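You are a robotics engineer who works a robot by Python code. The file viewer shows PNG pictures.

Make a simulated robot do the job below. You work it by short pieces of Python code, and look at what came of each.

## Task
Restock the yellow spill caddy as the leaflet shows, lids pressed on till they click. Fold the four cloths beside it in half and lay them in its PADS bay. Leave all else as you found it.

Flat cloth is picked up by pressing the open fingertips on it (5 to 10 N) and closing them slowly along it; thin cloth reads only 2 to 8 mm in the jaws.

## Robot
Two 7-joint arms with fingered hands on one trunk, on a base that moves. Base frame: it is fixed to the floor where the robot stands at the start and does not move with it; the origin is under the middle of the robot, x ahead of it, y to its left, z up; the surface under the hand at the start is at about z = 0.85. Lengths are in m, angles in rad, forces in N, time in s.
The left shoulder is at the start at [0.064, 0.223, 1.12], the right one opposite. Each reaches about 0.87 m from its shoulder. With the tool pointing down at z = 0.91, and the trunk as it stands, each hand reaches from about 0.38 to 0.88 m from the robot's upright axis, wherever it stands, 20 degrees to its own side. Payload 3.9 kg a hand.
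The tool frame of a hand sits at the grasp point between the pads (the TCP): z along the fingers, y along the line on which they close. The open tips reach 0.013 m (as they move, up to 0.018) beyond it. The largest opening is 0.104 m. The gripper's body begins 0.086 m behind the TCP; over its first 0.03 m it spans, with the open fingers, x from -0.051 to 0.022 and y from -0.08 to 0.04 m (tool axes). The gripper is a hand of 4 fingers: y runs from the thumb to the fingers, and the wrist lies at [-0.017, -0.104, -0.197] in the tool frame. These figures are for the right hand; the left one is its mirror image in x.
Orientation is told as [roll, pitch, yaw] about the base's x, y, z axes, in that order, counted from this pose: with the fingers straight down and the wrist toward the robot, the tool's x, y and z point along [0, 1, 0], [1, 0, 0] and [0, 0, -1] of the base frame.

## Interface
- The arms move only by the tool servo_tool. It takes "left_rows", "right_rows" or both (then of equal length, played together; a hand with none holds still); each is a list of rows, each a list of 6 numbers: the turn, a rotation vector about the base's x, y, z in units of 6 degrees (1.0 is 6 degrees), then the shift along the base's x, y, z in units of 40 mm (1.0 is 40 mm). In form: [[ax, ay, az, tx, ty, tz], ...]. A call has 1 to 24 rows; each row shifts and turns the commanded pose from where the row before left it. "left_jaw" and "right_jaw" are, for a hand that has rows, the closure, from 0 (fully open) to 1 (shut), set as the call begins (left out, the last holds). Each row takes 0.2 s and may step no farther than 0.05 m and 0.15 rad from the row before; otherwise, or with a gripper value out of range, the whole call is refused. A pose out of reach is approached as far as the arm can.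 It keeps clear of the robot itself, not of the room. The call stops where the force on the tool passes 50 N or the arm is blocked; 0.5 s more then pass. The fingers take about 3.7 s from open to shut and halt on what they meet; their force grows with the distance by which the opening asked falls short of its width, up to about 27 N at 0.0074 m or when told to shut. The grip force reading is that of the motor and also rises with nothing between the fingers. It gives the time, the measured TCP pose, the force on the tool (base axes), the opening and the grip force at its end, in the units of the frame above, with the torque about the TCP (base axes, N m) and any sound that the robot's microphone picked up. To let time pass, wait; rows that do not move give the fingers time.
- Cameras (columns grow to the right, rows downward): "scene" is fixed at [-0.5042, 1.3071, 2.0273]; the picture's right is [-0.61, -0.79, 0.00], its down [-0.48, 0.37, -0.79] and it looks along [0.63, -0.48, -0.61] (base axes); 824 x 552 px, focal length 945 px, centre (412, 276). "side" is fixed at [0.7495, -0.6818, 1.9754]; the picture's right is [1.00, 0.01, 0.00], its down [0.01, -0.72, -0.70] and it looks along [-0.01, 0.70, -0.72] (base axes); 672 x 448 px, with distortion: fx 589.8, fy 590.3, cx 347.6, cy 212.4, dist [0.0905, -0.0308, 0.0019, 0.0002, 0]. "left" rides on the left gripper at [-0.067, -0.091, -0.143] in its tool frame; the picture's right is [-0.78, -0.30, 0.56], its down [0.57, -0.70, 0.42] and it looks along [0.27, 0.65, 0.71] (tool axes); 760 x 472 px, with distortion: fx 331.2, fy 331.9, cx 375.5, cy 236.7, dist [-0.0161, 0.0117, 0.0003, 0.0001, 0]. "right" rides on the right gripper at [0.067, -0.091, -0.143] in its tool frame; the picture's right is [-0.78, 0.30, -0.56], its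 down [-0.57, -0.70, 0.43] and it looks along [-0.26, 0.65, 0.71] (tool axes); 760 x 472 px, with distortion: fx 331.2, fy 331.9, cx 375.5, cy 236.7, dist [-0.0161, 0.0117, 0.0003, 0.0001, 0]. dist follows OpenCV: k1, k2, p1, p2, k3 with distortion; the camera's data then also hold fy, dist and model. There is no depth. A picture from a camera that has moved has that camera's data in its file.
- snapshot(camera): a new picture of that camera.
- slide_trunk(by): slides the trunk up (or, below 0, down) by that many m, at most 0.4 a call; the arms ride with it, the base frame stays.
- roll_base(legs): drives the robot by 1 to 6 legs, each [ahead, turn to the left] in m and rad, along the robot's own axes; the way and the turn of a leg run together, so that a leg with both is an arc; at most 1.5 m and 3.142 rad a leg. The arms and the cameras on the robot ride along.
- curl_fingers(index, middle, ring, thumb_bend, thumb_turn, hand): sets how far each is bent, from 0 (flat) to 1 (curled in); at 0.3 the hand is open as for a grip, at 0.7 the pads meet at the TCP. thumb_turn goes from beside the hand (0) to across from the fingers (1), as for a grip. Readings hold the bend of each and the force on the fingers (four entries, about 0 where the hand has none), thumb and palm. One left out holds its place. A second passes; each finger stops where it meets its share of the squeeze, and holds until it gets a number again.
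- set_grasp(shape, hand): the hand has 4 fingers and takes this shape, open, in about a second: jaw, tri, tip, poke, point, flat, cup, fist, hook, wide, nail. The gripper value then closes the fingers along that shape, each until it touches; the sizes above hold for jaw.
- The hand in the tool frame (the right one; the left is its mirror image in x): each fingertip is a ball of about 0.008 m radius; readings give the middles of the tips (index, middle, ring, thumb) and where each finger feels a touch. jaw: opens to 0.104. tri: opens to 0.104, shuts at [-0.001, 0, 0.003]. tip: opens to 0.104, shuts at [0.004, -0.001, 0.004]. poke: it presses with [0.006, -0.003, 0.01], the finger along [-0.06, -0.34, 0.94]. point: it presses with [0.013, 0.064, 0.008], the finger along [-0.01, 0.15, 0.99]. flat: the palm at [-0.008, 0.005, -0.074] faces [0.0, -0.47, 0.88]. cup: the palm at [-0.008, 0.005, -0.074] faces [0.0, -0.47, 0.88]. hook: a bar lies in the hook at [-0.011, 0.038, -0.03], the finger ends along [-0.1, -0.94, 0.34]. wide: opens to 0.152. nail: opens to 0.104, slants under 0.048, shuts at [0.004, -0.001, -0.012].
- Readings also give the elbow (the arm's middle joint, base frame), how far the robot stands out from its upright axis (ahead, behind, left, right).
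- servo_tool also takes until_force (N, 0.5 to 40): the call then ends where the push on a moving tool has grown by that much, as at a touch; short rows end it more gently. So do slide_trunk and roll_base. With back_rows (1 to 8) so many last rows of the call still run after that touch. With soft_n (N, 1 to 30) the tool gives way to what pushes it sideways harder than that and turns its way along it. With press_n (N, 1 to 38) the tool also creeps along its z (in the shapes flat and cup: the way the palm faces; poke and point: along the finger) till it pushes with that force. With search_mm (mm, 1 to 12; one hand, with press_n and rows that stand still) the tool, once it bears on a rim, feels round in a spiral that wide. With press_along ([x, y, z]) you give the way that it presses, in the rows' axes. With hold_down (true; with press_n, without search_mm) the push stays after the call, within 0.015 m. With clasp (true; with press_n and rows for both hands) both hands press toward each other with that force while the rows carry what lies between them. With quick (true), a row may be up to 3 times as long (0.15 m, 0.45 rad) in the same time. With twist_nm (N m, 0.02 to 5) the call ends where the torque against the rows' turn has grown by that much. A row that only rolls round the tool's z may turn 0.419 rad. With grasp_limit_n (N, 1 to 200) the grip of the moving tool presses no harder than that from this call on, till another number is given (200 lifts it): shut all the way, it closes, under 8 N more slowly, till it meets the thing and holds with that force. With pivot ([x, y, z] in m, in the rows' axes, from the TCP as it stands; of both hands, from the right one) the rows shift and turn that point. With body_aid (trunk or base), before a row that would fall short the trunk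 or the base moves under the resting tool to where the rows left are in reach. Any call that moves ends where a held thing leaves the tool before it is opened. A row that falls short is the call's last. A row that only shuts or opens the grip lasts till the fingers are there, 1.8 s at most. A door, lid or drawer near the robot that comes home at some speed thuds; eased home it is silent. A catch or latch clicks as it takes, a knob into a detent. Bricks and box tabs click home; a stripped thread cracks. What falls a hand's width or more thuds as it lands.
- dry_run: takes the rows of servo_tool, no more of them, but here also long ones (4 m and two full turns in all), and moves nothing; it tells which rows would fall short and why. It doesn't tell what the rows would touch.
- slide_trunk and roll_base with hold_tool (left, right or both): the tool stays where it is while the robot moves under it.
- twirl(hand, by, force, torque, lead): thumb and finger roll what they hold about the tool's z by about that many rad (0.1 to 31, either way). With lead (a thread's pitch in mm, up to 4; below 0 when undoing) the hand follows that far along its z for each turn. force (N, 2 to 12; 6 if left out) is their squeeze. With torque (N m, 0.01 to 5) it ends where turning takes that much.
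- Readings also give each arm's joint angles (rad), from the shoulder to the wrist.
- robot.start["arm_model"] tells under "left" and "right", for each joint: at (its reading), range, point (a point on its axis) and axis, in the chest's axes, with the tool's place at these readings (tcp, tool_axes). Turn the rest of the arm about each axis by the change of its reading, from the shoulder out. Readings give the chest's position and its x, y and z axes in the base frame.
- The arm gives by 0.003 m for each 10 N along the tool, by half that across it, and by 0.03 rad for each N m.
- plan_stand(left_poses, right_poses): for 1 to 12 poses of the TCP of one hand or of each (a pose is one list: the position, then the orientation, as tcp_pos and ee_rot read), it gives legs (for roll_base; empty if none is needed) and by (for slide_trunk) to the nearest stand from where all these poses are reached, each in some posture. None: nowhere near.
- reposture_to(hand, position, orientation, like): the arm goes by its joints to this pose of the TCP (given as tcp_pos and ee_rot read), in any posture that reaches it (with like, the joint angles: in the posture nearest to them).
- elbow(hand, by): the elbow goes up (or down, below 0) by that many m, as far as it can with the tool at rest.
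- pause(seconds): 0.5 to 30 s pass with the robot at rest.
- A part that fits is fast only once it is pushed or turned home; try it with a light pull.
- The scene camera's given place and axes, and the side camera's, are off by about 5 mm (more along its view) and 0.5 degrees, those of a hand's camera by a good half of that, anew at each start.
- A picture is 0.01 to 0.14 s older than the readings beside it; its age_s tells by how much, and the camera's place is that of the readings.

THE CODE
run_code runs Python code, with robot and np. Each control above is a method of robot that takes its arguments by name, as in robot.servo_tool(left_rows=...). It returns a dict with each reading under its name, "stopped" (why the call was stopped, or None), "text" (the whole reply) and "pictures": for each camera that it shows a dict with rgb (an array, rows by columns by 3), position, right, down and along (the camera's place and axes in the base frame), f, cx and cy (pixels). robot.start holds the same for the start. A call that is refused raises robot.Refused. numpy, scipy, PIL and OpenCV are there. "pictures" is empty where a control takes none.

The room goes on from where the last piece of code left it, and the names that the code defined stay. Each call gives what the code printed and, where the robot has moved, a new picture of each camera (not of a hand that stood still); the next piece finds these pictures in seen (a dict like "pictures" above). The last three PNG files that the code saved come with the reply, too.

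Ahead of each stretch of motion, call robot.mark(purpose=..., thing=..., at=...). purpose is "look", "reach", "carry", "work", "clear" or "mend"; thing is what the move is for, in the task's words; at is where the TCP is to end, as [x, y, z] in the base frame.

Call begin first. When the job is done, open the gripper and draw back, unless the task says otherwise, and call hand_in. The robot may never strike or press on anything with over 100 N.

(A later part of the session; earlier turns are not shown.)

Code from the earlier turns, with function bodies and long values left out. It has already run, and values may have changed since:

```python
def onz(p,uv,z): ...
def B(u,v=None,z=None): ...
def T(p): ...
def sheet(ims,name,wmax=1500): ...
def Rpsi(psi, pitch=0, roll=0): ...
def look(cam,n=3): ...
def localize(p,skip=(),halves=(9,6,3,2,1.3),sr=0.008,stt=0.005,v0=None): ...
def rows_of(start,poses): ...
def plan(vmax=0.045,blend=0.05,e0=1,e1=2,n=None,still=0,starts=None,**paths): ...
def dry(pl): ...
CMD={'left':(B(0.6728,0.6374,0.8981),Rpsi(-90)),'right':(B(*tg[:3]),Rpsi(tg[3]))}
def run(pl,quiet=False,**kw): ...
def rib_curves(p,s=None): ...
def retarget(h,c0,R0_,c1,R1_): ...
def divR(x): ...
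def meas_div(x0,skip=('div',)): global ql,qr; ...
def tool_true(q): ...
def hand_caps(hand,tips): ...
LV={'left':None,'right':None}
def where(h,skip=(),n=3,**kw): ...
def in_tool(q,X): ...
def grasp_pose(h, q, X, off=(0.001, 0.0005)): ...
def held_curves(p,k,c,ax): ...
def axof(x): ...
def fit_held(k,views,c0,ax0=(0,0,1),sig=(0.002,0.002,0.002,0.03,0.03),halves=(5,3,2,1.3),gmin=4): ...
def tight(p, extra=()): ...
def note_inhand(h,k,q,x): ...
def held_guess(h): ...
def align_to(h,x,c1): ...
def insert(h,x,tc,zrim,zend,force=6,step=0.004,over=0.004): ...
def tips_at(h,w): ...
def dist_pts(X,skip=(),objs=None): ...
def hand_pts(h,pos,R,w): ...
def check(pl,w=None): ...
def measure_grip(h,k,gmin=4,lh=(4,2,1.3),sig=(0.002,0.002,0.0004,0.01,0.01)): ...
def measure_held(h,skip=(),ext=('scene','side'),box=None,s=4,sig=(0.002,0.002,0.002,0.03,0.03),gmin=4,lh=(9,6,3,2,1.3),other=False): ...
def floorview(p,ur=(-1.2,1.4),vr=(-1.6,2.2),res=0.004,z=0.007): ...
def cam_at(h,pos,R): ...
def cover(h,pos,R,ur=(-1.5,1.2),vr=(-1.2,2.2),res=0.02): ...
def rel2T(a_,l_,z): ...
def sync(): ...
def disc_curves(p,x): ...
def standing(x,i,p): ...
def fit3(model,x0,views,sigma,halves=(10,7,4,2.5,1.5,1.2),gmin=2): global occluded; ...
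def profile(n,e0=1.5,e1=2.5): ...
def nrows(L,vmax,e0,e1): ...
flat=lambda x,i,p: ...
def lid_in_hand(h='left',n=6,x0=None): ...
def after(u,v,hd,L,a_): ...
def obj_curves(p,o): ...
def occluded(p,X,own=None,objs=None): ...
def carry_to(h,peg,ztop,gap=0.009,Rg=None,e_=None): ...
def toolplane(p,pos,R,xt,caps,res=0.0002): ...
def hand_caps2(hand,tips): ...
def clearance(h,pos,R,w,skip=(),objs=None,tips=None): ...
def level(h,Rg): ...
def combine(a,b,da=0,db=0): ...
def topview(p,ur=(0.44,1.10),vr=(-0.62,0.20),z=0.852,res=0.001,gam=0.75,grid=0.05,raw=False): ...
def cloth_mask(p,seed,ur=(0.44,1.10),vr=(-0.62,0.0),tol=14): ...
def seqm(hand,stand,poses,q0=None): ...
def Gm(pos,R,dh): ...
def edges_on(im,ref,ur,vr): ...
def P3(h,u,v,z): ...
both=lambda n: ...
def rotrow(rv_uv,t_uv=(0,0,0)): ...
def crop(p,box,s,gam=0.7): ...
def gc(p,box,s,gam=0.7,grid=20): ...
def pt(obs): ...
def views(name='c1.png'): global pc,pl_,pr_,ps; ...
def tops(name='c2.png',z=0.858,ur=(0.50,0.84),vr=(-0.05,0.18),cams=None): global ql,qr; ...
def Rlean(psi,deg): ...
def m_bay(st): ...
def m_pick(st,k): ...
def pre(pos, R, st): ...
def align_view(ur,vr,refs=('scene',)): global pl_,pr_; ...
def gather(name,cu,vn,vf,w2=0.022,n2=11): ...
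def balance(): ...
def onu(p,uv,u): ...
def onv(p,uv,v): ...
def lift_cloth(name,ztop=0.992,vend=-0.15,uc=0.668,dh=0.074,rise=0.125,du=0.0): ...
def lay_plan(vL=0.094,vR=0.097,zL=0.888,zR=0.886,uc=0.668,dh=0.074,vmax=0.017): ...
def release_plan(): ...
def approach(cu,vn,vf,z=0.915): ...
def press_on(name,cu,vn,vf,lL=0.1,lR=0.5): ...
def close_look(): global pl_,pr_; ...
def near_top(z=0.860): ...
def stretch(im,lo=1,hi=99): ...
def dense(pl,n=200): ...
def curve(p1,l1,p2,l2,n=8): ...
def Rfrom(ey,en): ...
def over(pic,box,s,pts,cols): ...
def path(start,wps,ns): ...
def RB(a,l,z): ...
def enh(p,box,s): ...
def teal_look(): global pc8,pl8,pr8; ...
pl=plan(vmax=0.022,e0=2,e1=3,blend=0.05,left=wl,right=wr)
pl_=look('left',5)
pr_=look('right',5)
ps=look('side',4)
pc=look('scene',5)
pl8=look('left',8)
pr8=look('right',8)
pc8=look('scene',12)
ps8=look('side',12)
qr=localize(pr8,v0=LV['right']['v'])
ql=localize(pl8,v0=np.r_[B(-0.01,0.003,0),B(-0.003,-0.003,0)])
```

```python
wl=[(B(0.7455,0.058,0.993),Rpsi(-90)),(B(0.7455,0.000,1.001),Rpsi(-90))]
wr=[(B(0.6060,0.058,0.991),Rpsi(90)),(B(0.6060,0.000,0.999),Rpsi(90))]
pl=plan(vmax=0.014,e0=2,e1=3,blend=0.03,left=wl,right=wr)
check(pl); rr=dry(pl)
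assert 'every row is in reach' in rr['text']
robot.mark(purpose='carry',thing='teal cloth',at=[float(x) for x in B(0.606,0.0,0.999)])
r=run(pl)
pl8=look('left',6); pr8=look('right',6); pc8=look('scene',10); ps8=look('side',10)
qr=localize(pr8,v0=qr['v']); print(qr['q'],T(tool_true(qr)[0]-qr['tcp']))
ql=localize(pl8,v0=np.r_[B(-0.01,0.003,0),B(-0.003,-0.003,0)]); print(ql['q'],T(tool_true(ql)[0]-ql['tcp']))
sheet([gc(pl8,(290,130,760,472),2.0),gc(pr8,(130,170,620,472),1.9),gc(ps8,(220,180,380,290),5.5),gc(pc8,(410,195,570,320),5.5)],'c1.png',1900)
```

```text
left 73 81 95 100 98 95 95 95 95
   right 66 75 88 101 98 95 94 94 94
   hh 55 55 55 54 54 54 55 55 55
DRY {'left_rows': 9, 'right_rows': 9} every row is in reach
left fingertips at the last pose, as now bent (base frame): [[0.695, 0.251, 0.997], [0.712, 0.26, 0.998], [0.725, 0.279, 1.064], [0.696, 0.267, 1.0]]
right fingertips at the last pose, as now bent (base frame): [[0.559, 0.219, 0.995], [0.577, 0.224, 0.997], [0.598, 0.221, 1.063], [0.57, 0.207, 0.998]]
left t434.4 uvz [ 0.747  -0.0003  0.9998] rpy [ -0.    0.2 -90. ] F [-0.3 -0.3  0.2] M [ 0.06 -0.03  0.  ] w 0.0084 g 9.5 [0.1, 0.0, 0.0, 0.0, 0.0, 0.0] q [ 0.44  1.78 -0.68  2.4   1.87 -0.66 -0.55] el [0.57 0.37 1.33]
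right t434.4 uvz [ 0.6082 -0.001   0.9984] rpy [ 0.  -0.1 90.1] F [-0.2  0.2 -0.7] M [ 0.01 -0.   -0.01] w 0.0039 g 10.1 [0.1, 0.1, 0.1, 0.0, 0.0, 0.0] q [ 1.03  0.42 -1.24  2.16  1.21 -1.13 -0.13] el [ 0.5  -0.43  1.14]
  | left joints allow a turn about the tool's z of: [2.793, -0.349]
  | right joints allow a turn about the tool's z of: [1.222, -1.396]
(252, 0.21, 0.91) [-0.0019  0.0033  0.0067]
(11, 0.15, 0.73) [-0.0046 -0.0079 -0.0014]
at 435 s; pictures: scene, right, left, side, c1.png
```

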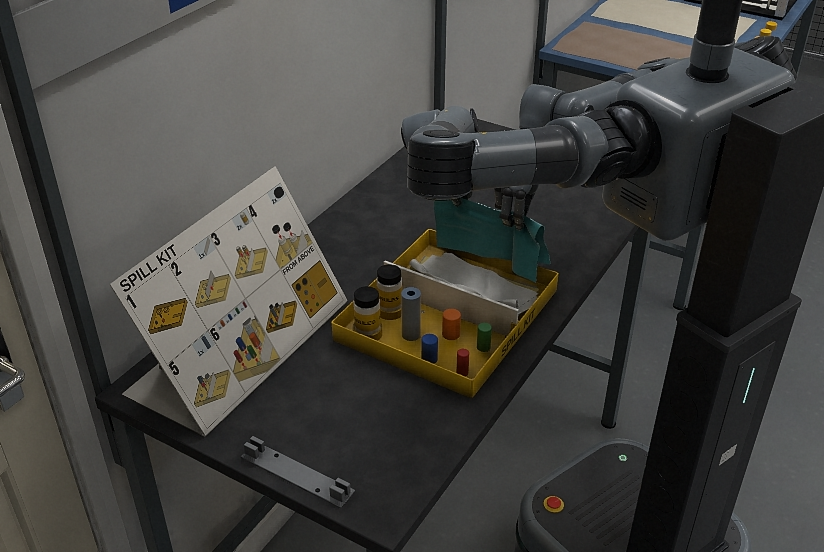

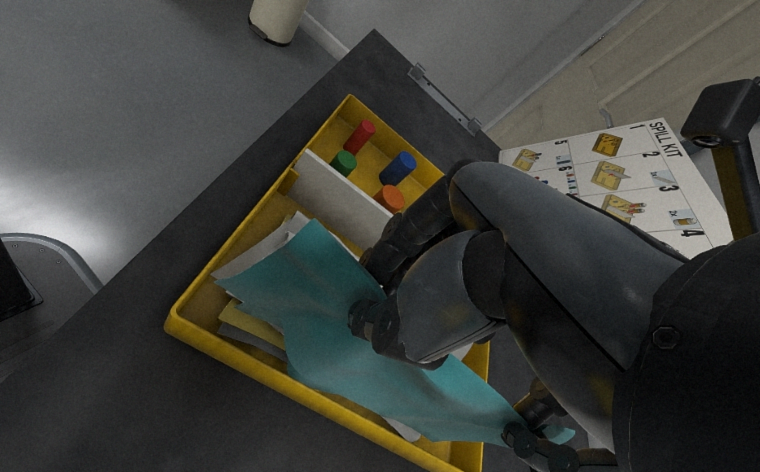

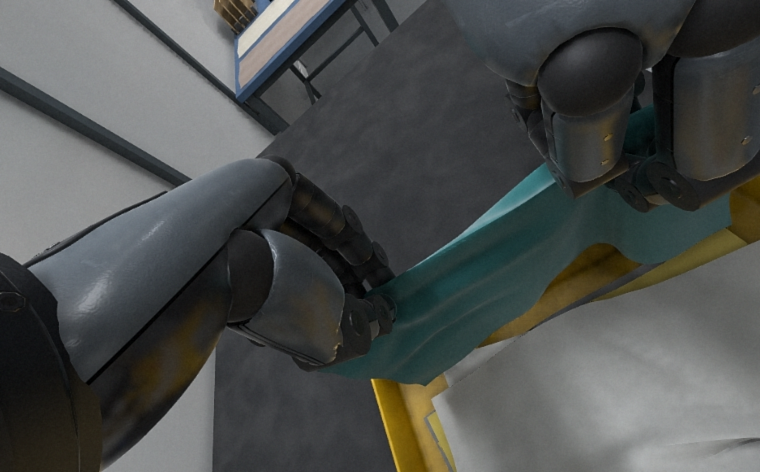

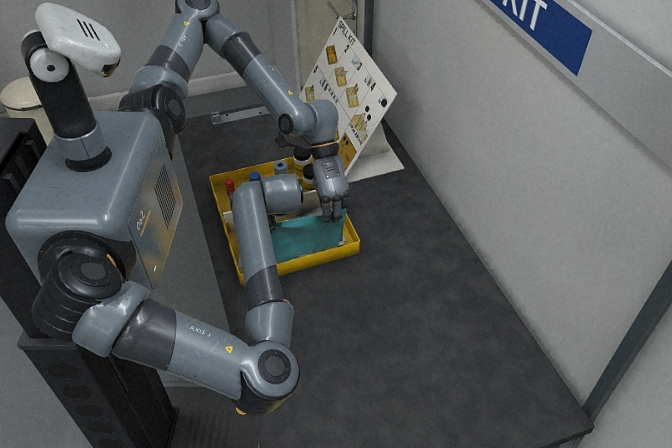

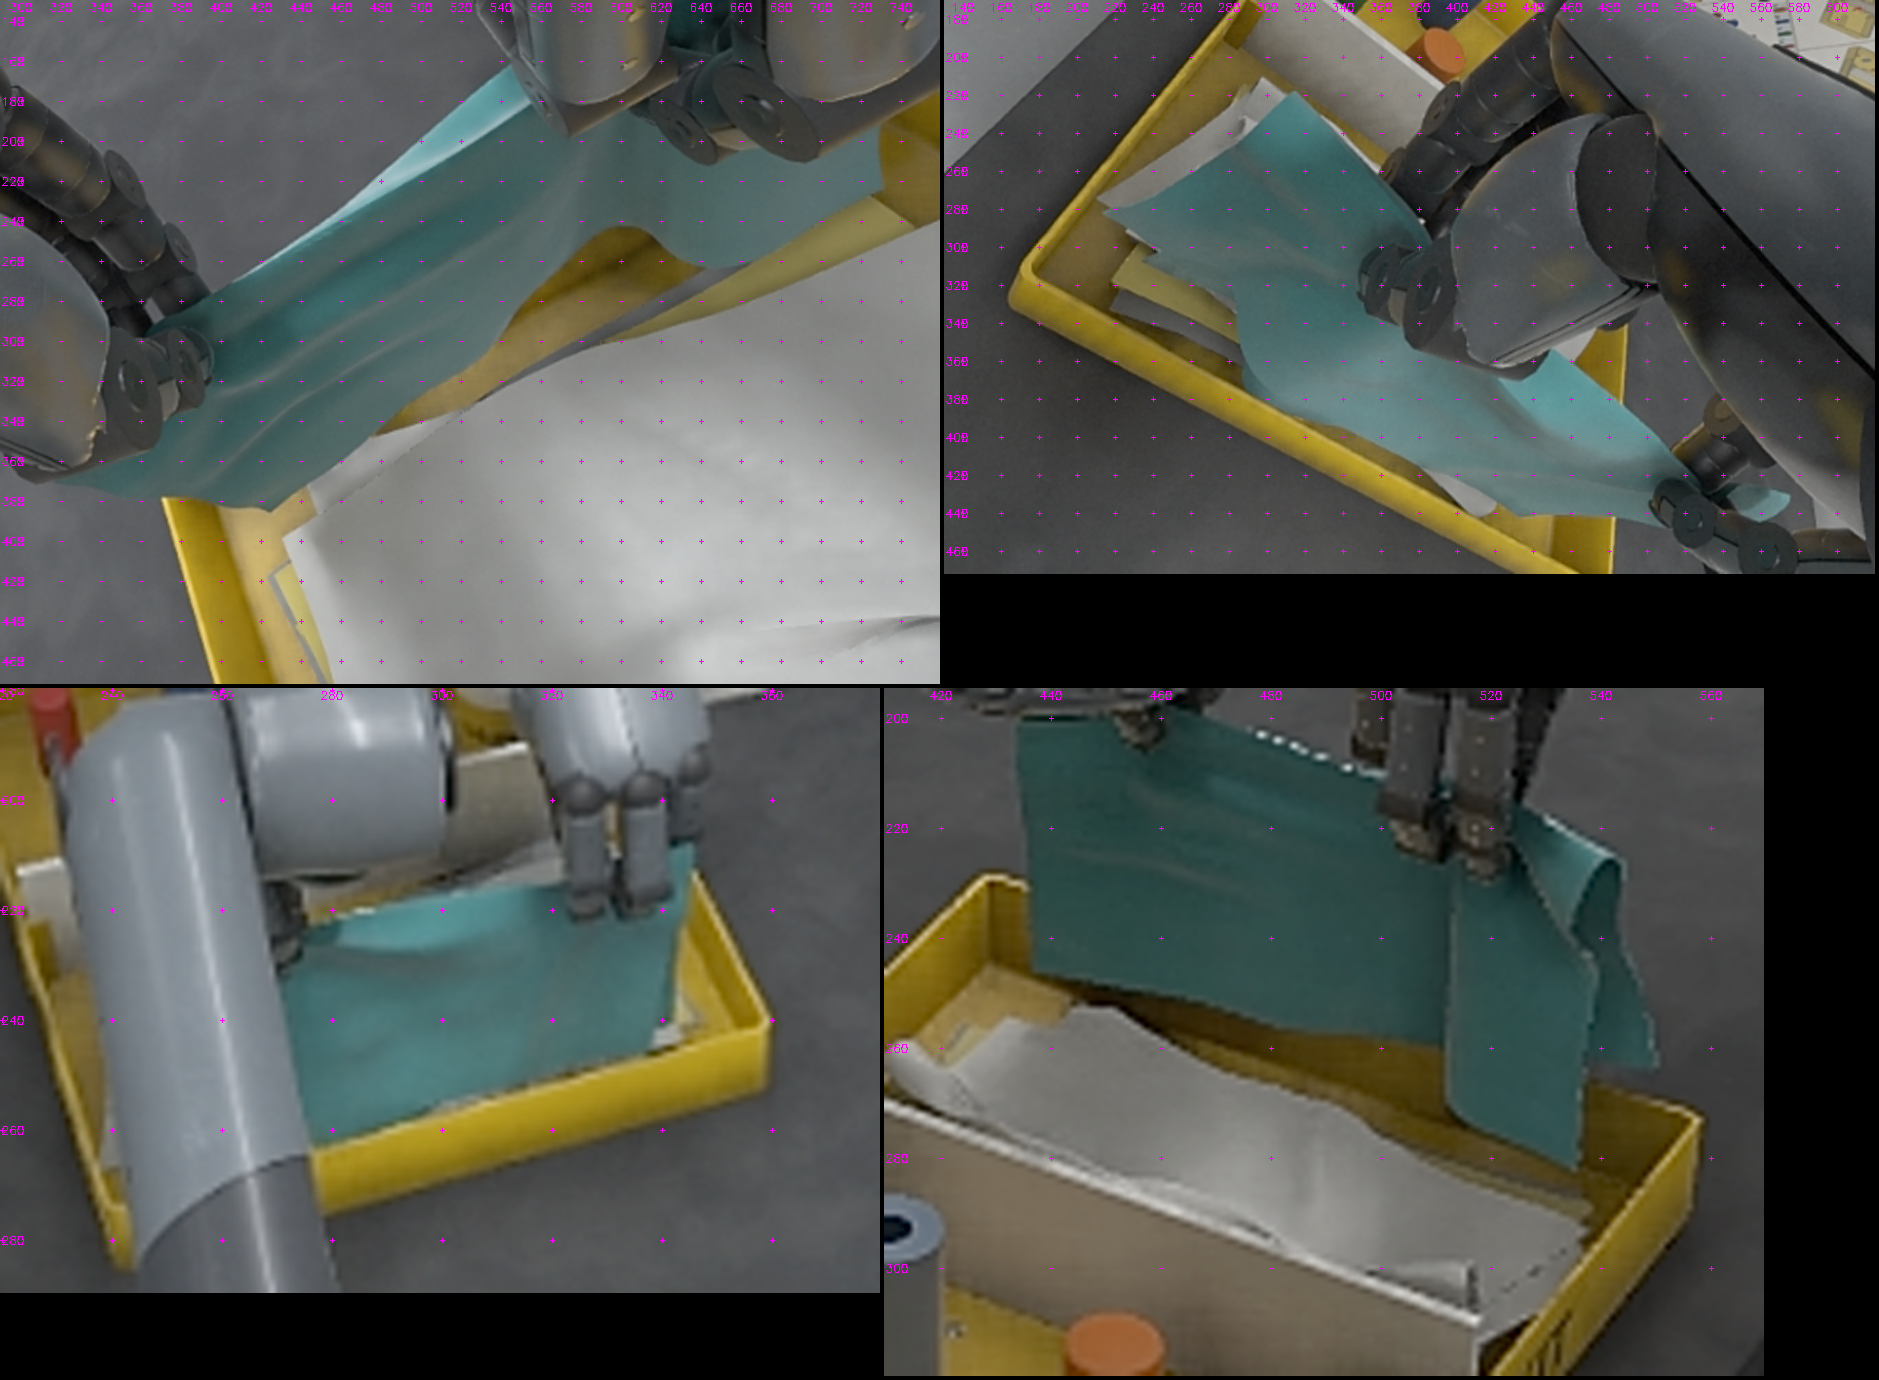

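```python
print('short near'); s1=pt([(qr,(213.5,281)),(pc8,(550.3,263))])
print('long near'); l1_=pt([(qr,(240,303.5)),(pc8,(535.8,282))]); pt([(qr,(240,303.5)),(pl8,(731,224))]); pt([(qr,(240,303.5)),(ql,(731,224))])
print('fold near'); f1=pt([(qr,(315,218)),(pc8,(543,225.5))])
print('long far'); pt([(pl8,(425,385)),(pc8,(436.5,246))]); pt([(pl8,(425,385)),(ps8,(342,240.5))]); pt([(qr,(437,442)),(pc8,(436.5,246))]); pt([(qr,(437,442)),(ps8,(342,240.5))])
print('short far'); pt([(qr,(419,437)),(ps8,(338.3,244.5))])
sheet([enh(qr,(200,200,460,460),3.6),enh(pl8,(400,180,760,400),2.6)],'c1.png',1900)
```

```text
short near
[ 0.5321 -0.0003  0.9273] [[-0.2, -0.1], [-0.6, -0.1]]
long near
[0.556  0.0141 0.8816] [[-0.9, -0.3], [-2.3, -0.7]]
[0.5578 0.0159 0.8758] [[0.4, 1.1], [0.6, -0.1]]
[0.5582 0.0093 0.8897] [[1.1, 3.2], [1.8, -0.2]]
fold near
[0.5546 0.0143 1.0194] [[-0.8, -0.3], [-3.1, -1.4]]
long far
[0.7849 0.0142 0.8851] [[0.9, -0.6], [-2.7, -1.1]]
[0.7889 0.0117 0.8762] [[0.6, -0.3], [1.6, -1.0]]
[ 0.7845 -0.0002  0.8708] [[0.6, 0.1], [0.9, 1.2]]
[ 0.7774 -0.0022  0.8794] [[1.2, -0.5], [-0.9, 3.3]]
short far
[ 0.7668 -0.0017  0.866 ] [[1.5, -0.6], [-1.2, 3.9]]
at 435 s; pictures: c1.png
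```

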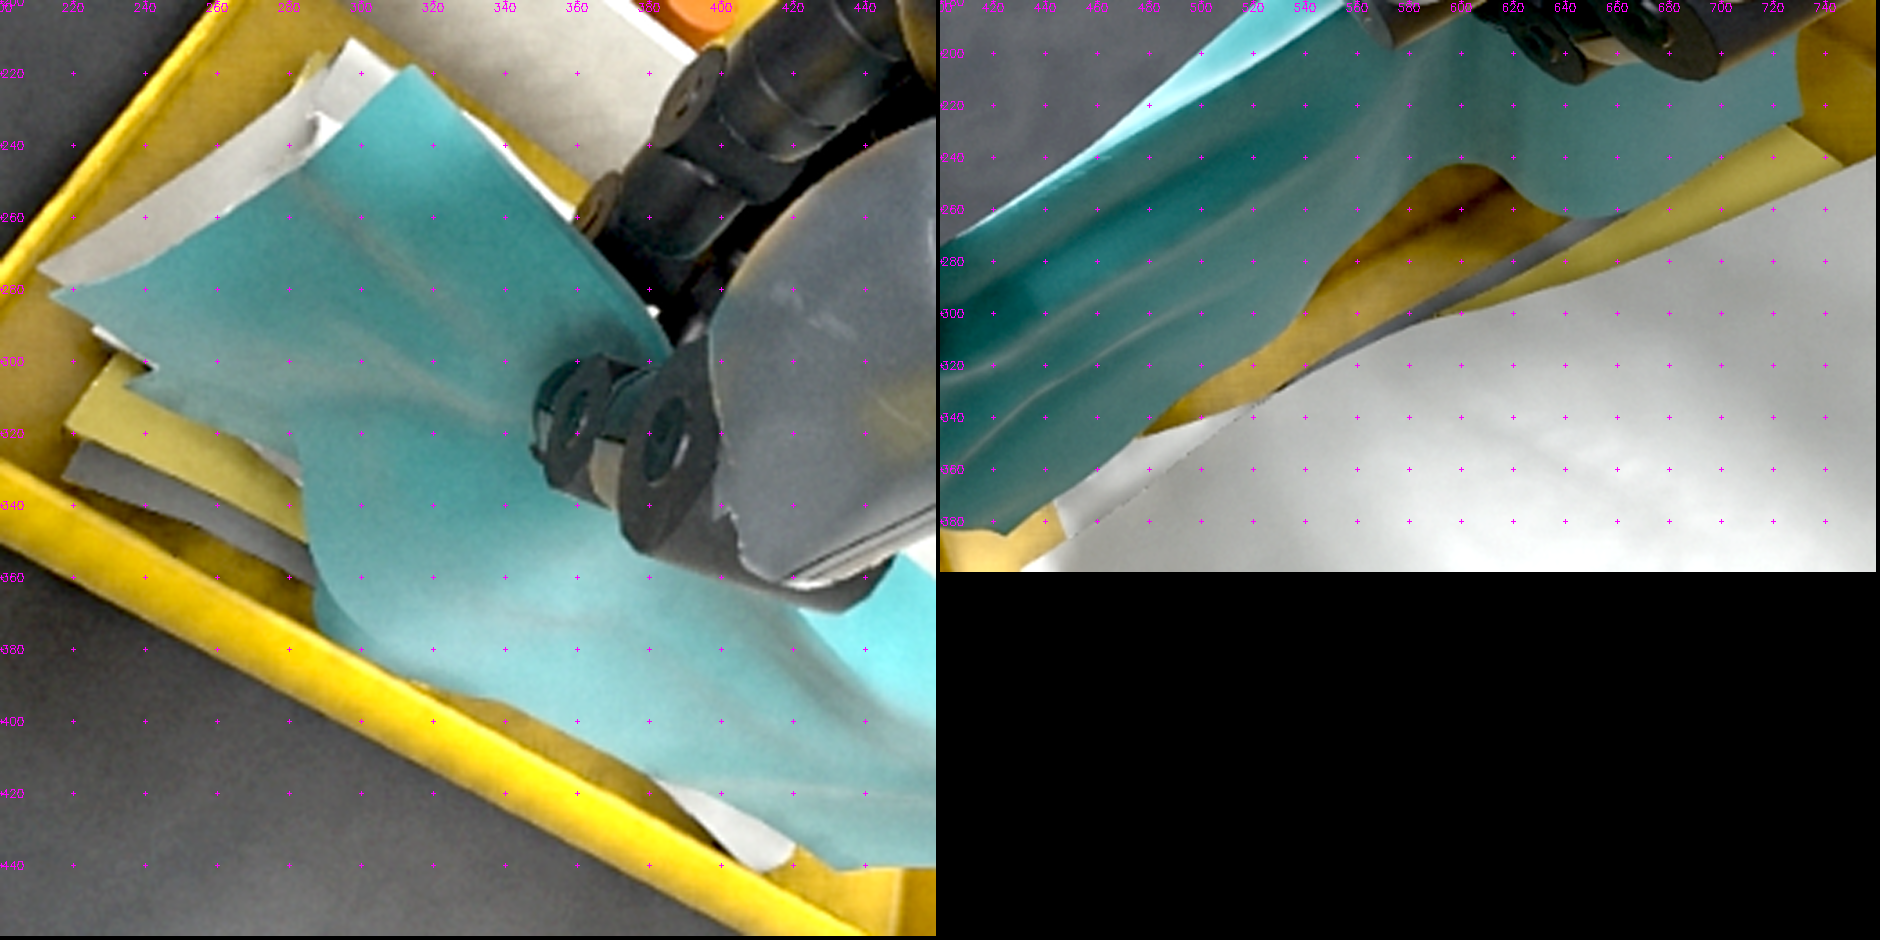

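```python
wl=[(B(0.7465,0.002,0.985),Rpsi(-90)),(B(0.7465,0.030,0.979),Rpsi(-90)),(B(0.7465,0.050,0.966),Rpsi(-90))]
wr=[(B(0.6070,0.002,0.980),Rpsi(90)),(B(0.6070,0.030,0.973),Rpsi(90)),(B(0.6070,0.048,0.960),Rpsi(90))]
ns=[3,3,3]
pl={'left_rows':rows_of(CMD['left'],path(CMD['left'],wl,ns)),'right_rows':rows_of(CMD['right'],path(CMD['right'],wr,ns))}
check(pl); rr=dry(pl)
assert 'every row is in reach' in rr['text']
robot.mark(purpose='carry',thing='teal cloth',at=[float(x) for x in B(0.607,0.048,0.960)])
r=run(pl)
def teal_views():
    global pl8,pr8,pc8,ps8,qr,ql
    pl8=look('left',6); pr8=look('right',6); pc8=look('scene',10); ps8=look('side',10)
    qr=localize(pr8,v0=qr['v']); print(qr['q'],T(tool_true(qr)[0]-qr['tcp']))
    sheet([gc(pl8,(290,130,760,472),2.0),gc(pr8,(130,170,620,472),1.9),gc(ps8,(220,180,380,290),5.5),gc(pc8,(400,205,560,330),5.5)],'c1.png',1900)
teal_views()
```

```text
left 91 84 79 78 79 80 80 79 79
   right 90 82 76 74 75 77 77 76 76
   hh 55 56 56 57 57 57 58 58 58
DRY {'left_rows': 9, 'right_rows': 9} every row is in reach
left fingertips at the last pose, as now bent (base frame): [[0.678, 0.298, 0.962], [0.695, 0.307, 0.963], [0.708, 0.326, 1.029], [0.679, 0.314, 0.965]]
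right fingertips at the last pose, as now bent (base frame): [[0.543, 0.264, 0.956], [0.561, 0.269, 0.958], [0.582, 0.266, 1.024], [0.554, 0.252, 0.959]]
left t437.5 uvz [0.7477 0.0498 0.9655] rpy [ -0.1   0.1 -90.1] F [-0.2 -0.2  0.5] M [ 0.07 -0.03 -0.01] w 0.0084 g 10.1 [0.1, 0.0, 0.0, 0.1, 0.0, 0.1] q [ 0.34  1.87 -0.7   2.34  2.06 -0.58 -0.84] el [0.56 0.37 1.34]
right t437.5 uvz [0.6086 0.0473 0.9597] rpy [-0.1  0.1 90.1] F [-0.2 -0.2 -0.8] M [ 0.05  0.   -0.01] w 0.0039 g 10.1 [0.1, 0.0, 0.0, 0.0, 0.0, 0.1] q [ 1.02  0.26 -1.34  2.01  1.1  -1.07 -0.1 ] el [ 0.51 -0.39  1.13]
  | left joints allow a turn about the tool's z of: [2.793, -0.175]
  | right joints allow a turn about the tool's z of: [1.047, -1.396]
(227, 0.23, 0.91) [-0.0025  0.0042  0.007 ]
at 438 s; pictures: scene, right, left, side, c1.png
```

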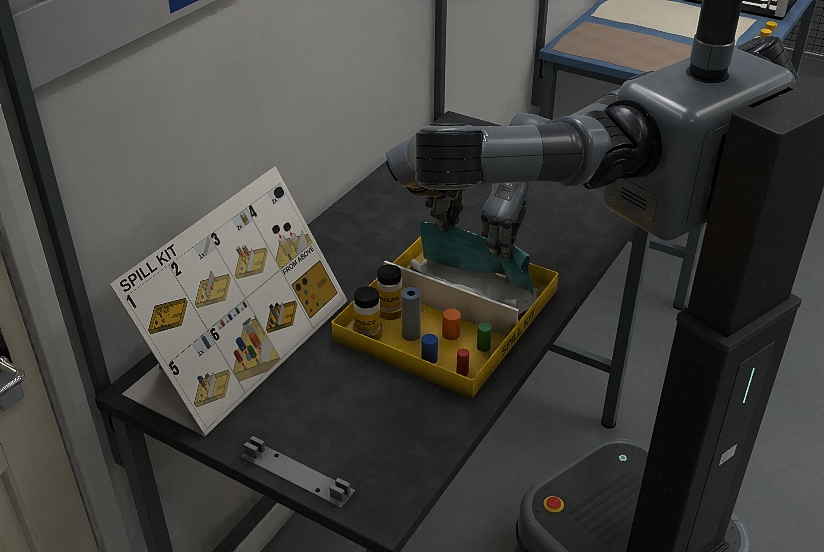

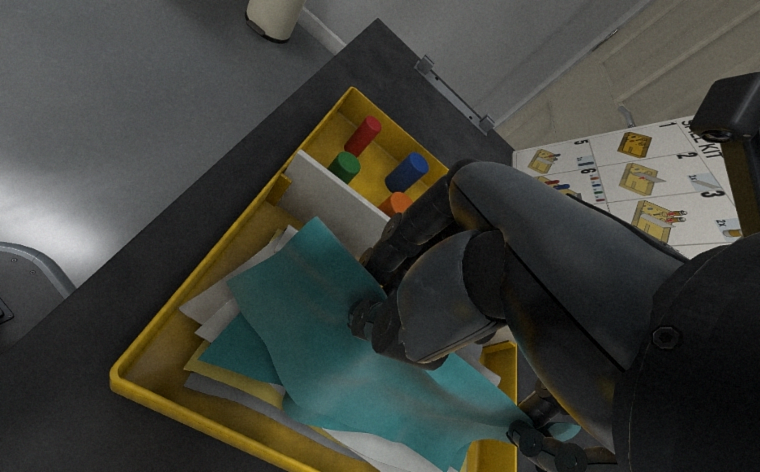

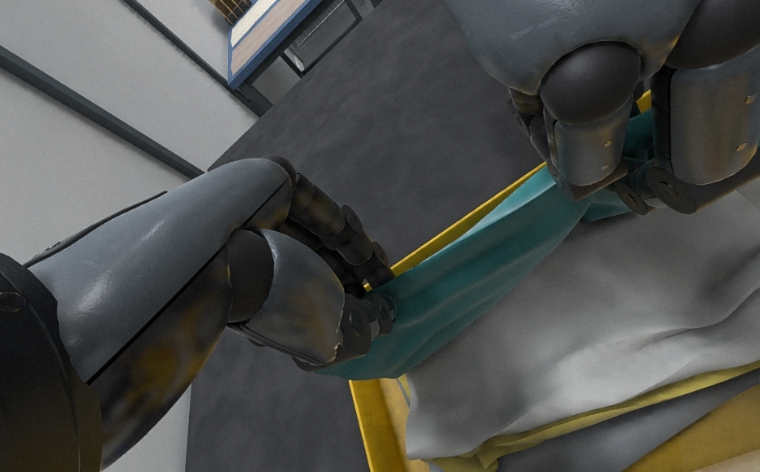

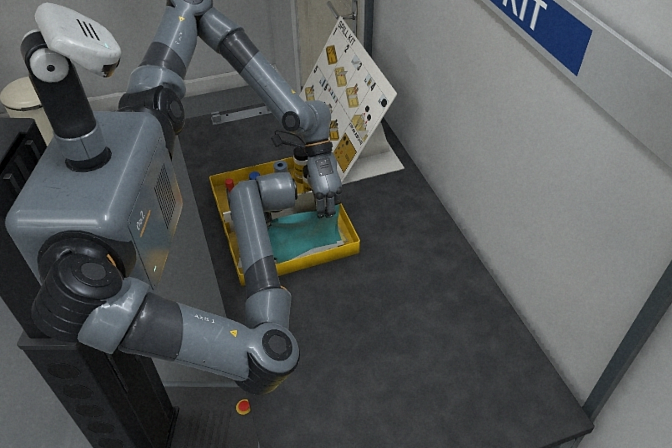

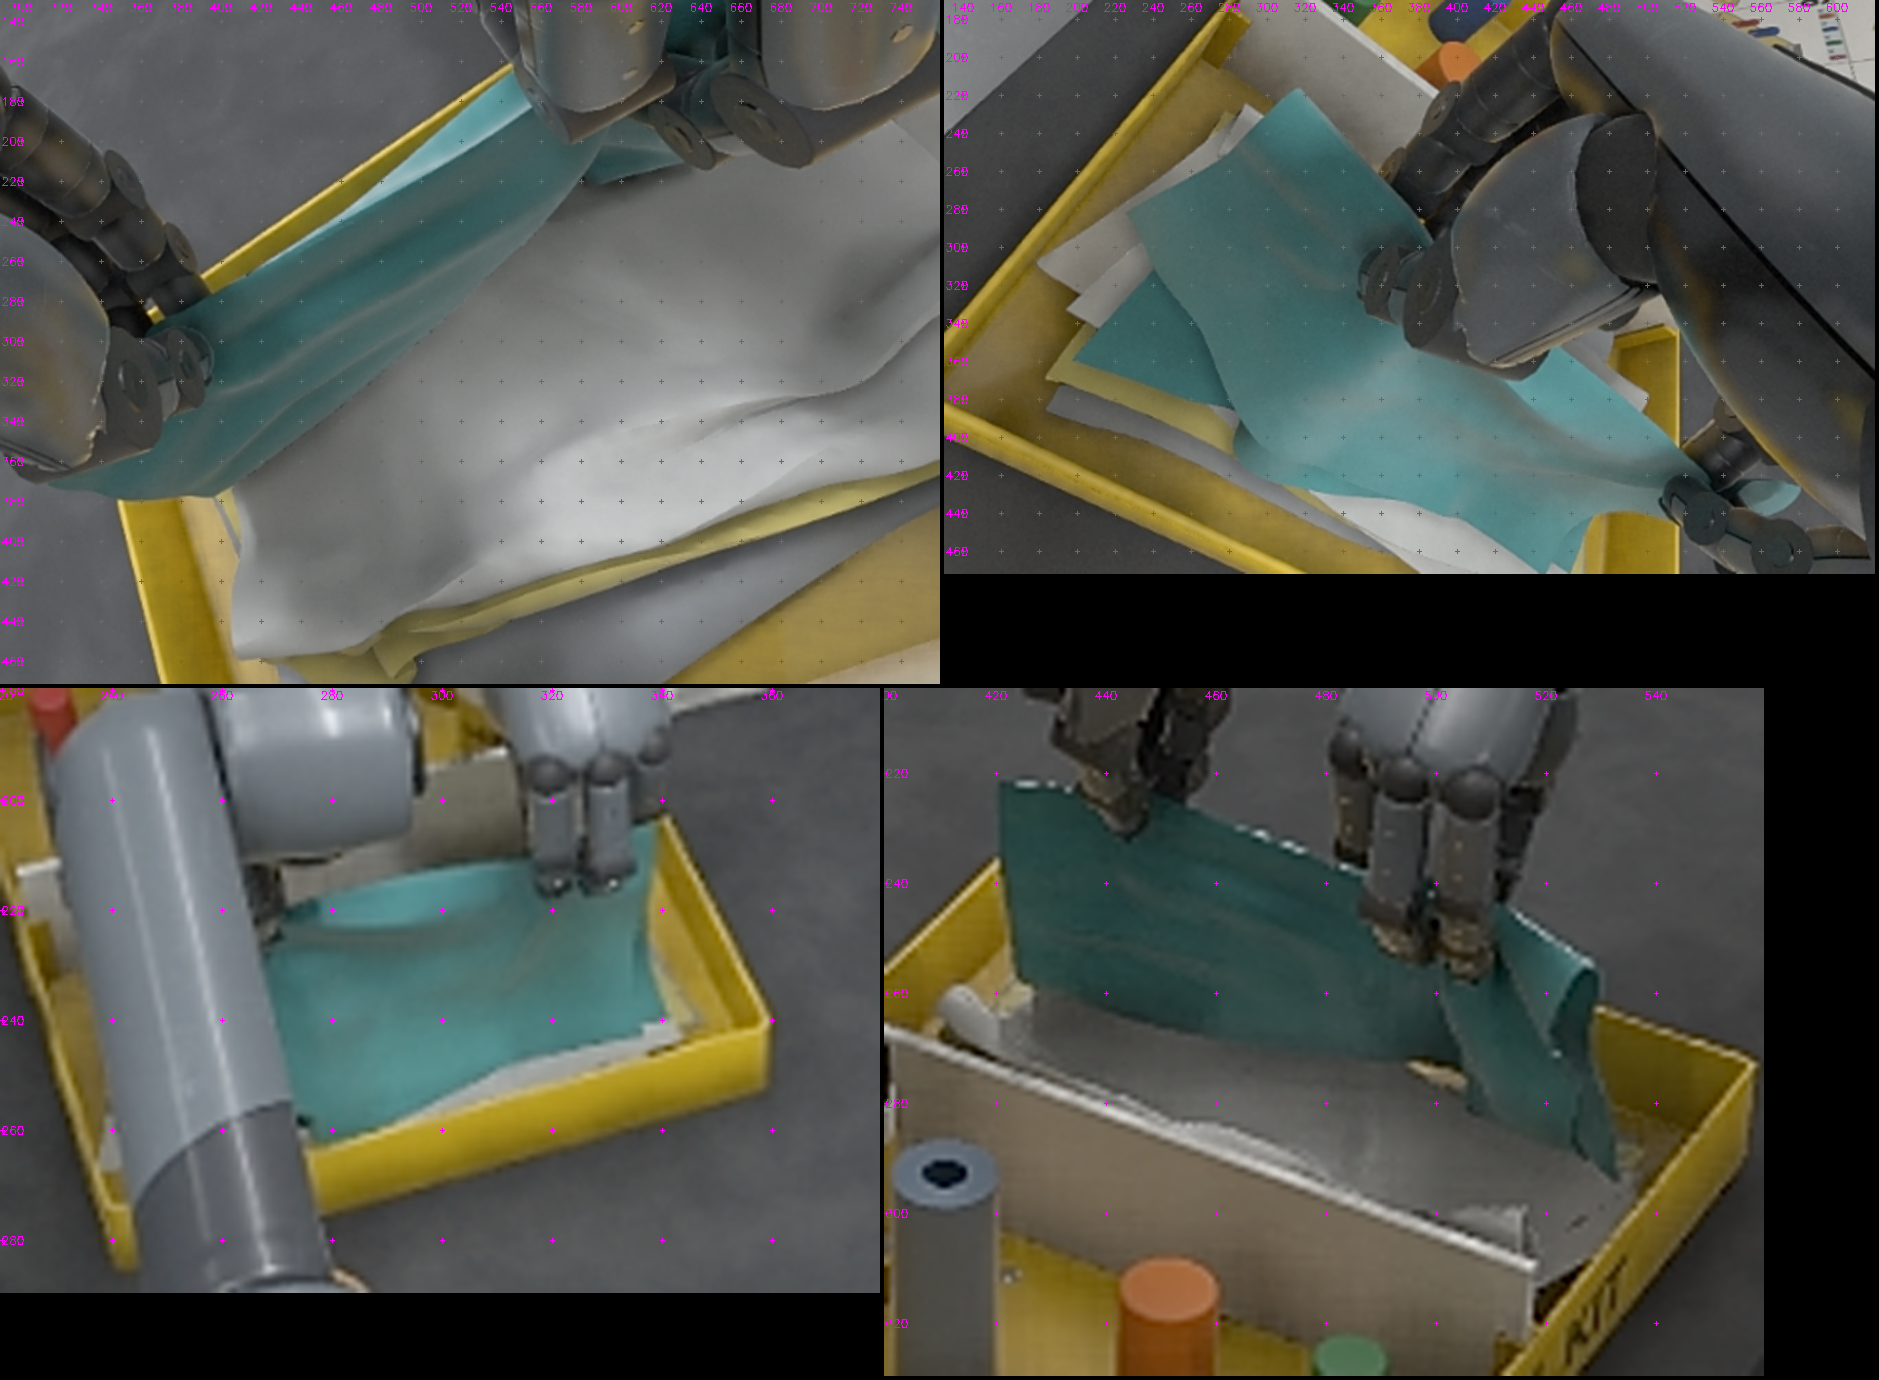

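```python
print('short near'); s1=pt([(qr,(226,281.5)),(pc8,(533,294.5))])
print('long near',[T(onz(qr,(198.5,360),z)).round(4) for z in (0.858,0.862,0.866)])
print('fold near'); f1=pt([(qr,(316,216)),(pc8,(527.5,255.5))])
for uv in [(341.5,239.5),(336.5,242.5),(310,248.5),(285,260)]:
    print(uv,[T(onz(ps8,uv,z)).round(4) for z in (0.862,0.87)])
for uv in [(240,375),(278,383),(283,408),(310,424),(360,431),(400,440),(444,472)]: print('long edge',uv,T(onz(qr,uv,0.863)))
sheet([enh(qr,(170,200,470,472),3.4),enh(pc8,(485,240,550,310),12)],'c1.png',1900)
```

```text
short near
[0.539  0.055  0.8833] [[-0.2, -0.1], [-0.6, -0.1]]
long near [array([0.5544, 0.0117, 0.858 ]), array([0.5542, 0.0108, 0.862 ]), array([0.554 , 0.0099, 0.866 ])]
fold near
[0.5553 0.0661 0.9793] [[-0.4, -0.1], [-1.4, -0.7]]
(341.5, 239.5) [array([0.7881, 0.0253, 0.862 ]), array([0.7857, 0.0186, 0.87  ])]
(336.5, 242.5) [array([0.7729, 0.0202, 0.862 ]), array([0.7707, 0.0135, 0.87  ])]
(310, 248.5) [array([0.7047, 0.0242, 0.862 ]), array([0.703 , 0.0175, 0.87  ])]
(285, 260) [array([0.6366, 0.0101, 0.862 ]), array([0.6353, 0.0035, 0.87  ])]
long edge (240, 375) [0.5819 0.014  0.863 ]
long edge (278, 383) [0.6078 0.0207 0.863 ]
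long edge (283, 408) [0.6187 0.0084 0.863 ]
long edge (310, 424) [0.6416 0.0072 0.863 ]
long edge (360, 431) [0.6817 0.0181 0.863 ]
long edge (400, 440) [0.7193 0.0259 0.863 ]
long edge (444, 472) [0.7695 0.0204 0.863 ]
at 438 s; pictures: c1.png
```

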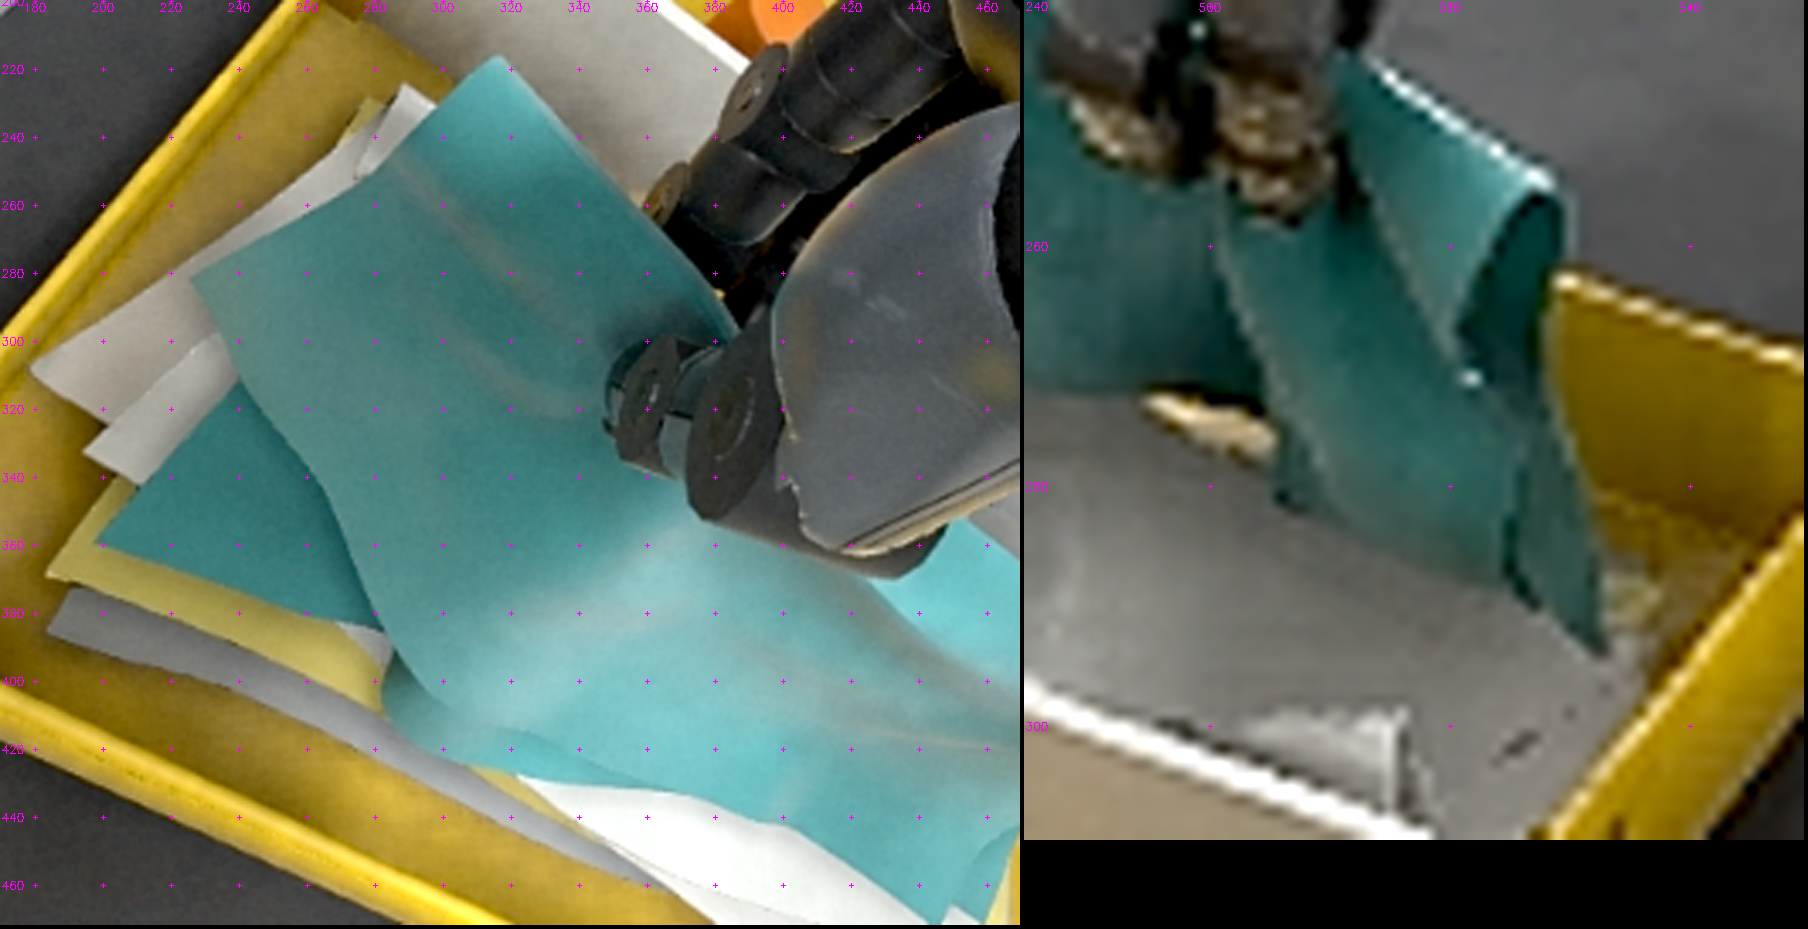

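```python
wl=[(B(0.7475,0.038,0.962),Rpsi(-88)),(B(0.7475,0.037,0.949),Rpsi(-88))]
wr=[(B(0.6110,0.021,0.957),Rpsi(96)),(B(0.6110,0.020,0.936),Rpsi(96))]
ns=[4,3]
pl={'left_rows':rows_of(CMD['left'],path(CMD['left'],wl,ns)),'right_rows':rows_of(CMD['right'],path(CMD['right'],wr,ns))}
check(pl); rr=dry(pl)
assert 'every row is in reach' in rr['text']
robot.mark(purpose='work',thing='teal cloth',at=[float(x) for x in B(0.611,0.020,0.936)])
r=run(pl)
teal_views()
```

```text
left 78 75 72 69 65 60 57
   right 73 67 62 58 53 44 40
   hh 59 61 62 63 63 63 63
DRY {'left_rows': 7, 'right_rows': 7} every row is in reach
left fingertips at the last pose, as now bent (base frame): [[0.684, 0.286, 0.945], [0.7, 0.296, 0.945], [0.713, 0.315, 1.011], [0.685, 0.302, 0.948]]
right fingertips at the last pose, as now bent (base frame): [[0.556, 0.239, 0.932], [0.573, 0.245, 0.934], [0.595, 0.245, 1.0], [0.569, 0.227, 0.935]]
left t439.5 uvz [0.7488 0.0364 0.9477] rpy [ -0.2   0.2 -88.2] F [-0.1 -0.2  0.3] M [ 0.05 -0.01  0.  ] w 0.0084 g 9.8 [0.0, 0.1, 0.0, 0.0, 0.0, 0.0] q [ 0.33  1.78 -0.74  2.34  1.87 -0.56 -0.69] el [0.57 0.38 1.32]
right t439.5 uvz [0.6128 0.0198 0.9351] rpy [-0.1 -0.2 95.9] F [-0.2 -0.  -0.6] M [ 0.03  0.01 -0.02] w 0.0039 g 10.6 [0.1, 0.1, 0.1, 0.0, 0.1, 0.0] q [ 1.    0.33 -1.35  1.99  1.21 -1.04 -0.31] el [ 0.5  -0.41  1.13]
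  | left joints allow a turn about the tool's z of: [2.618, -0.175]
  | right joints allow a turn about the tool's z of: [1.222, -1.396]
(184, 0.27, 0.89) [-0.0022  0.0045  0.0071]
at 440 s; pictures: scene, right, left, side, c1.png
```

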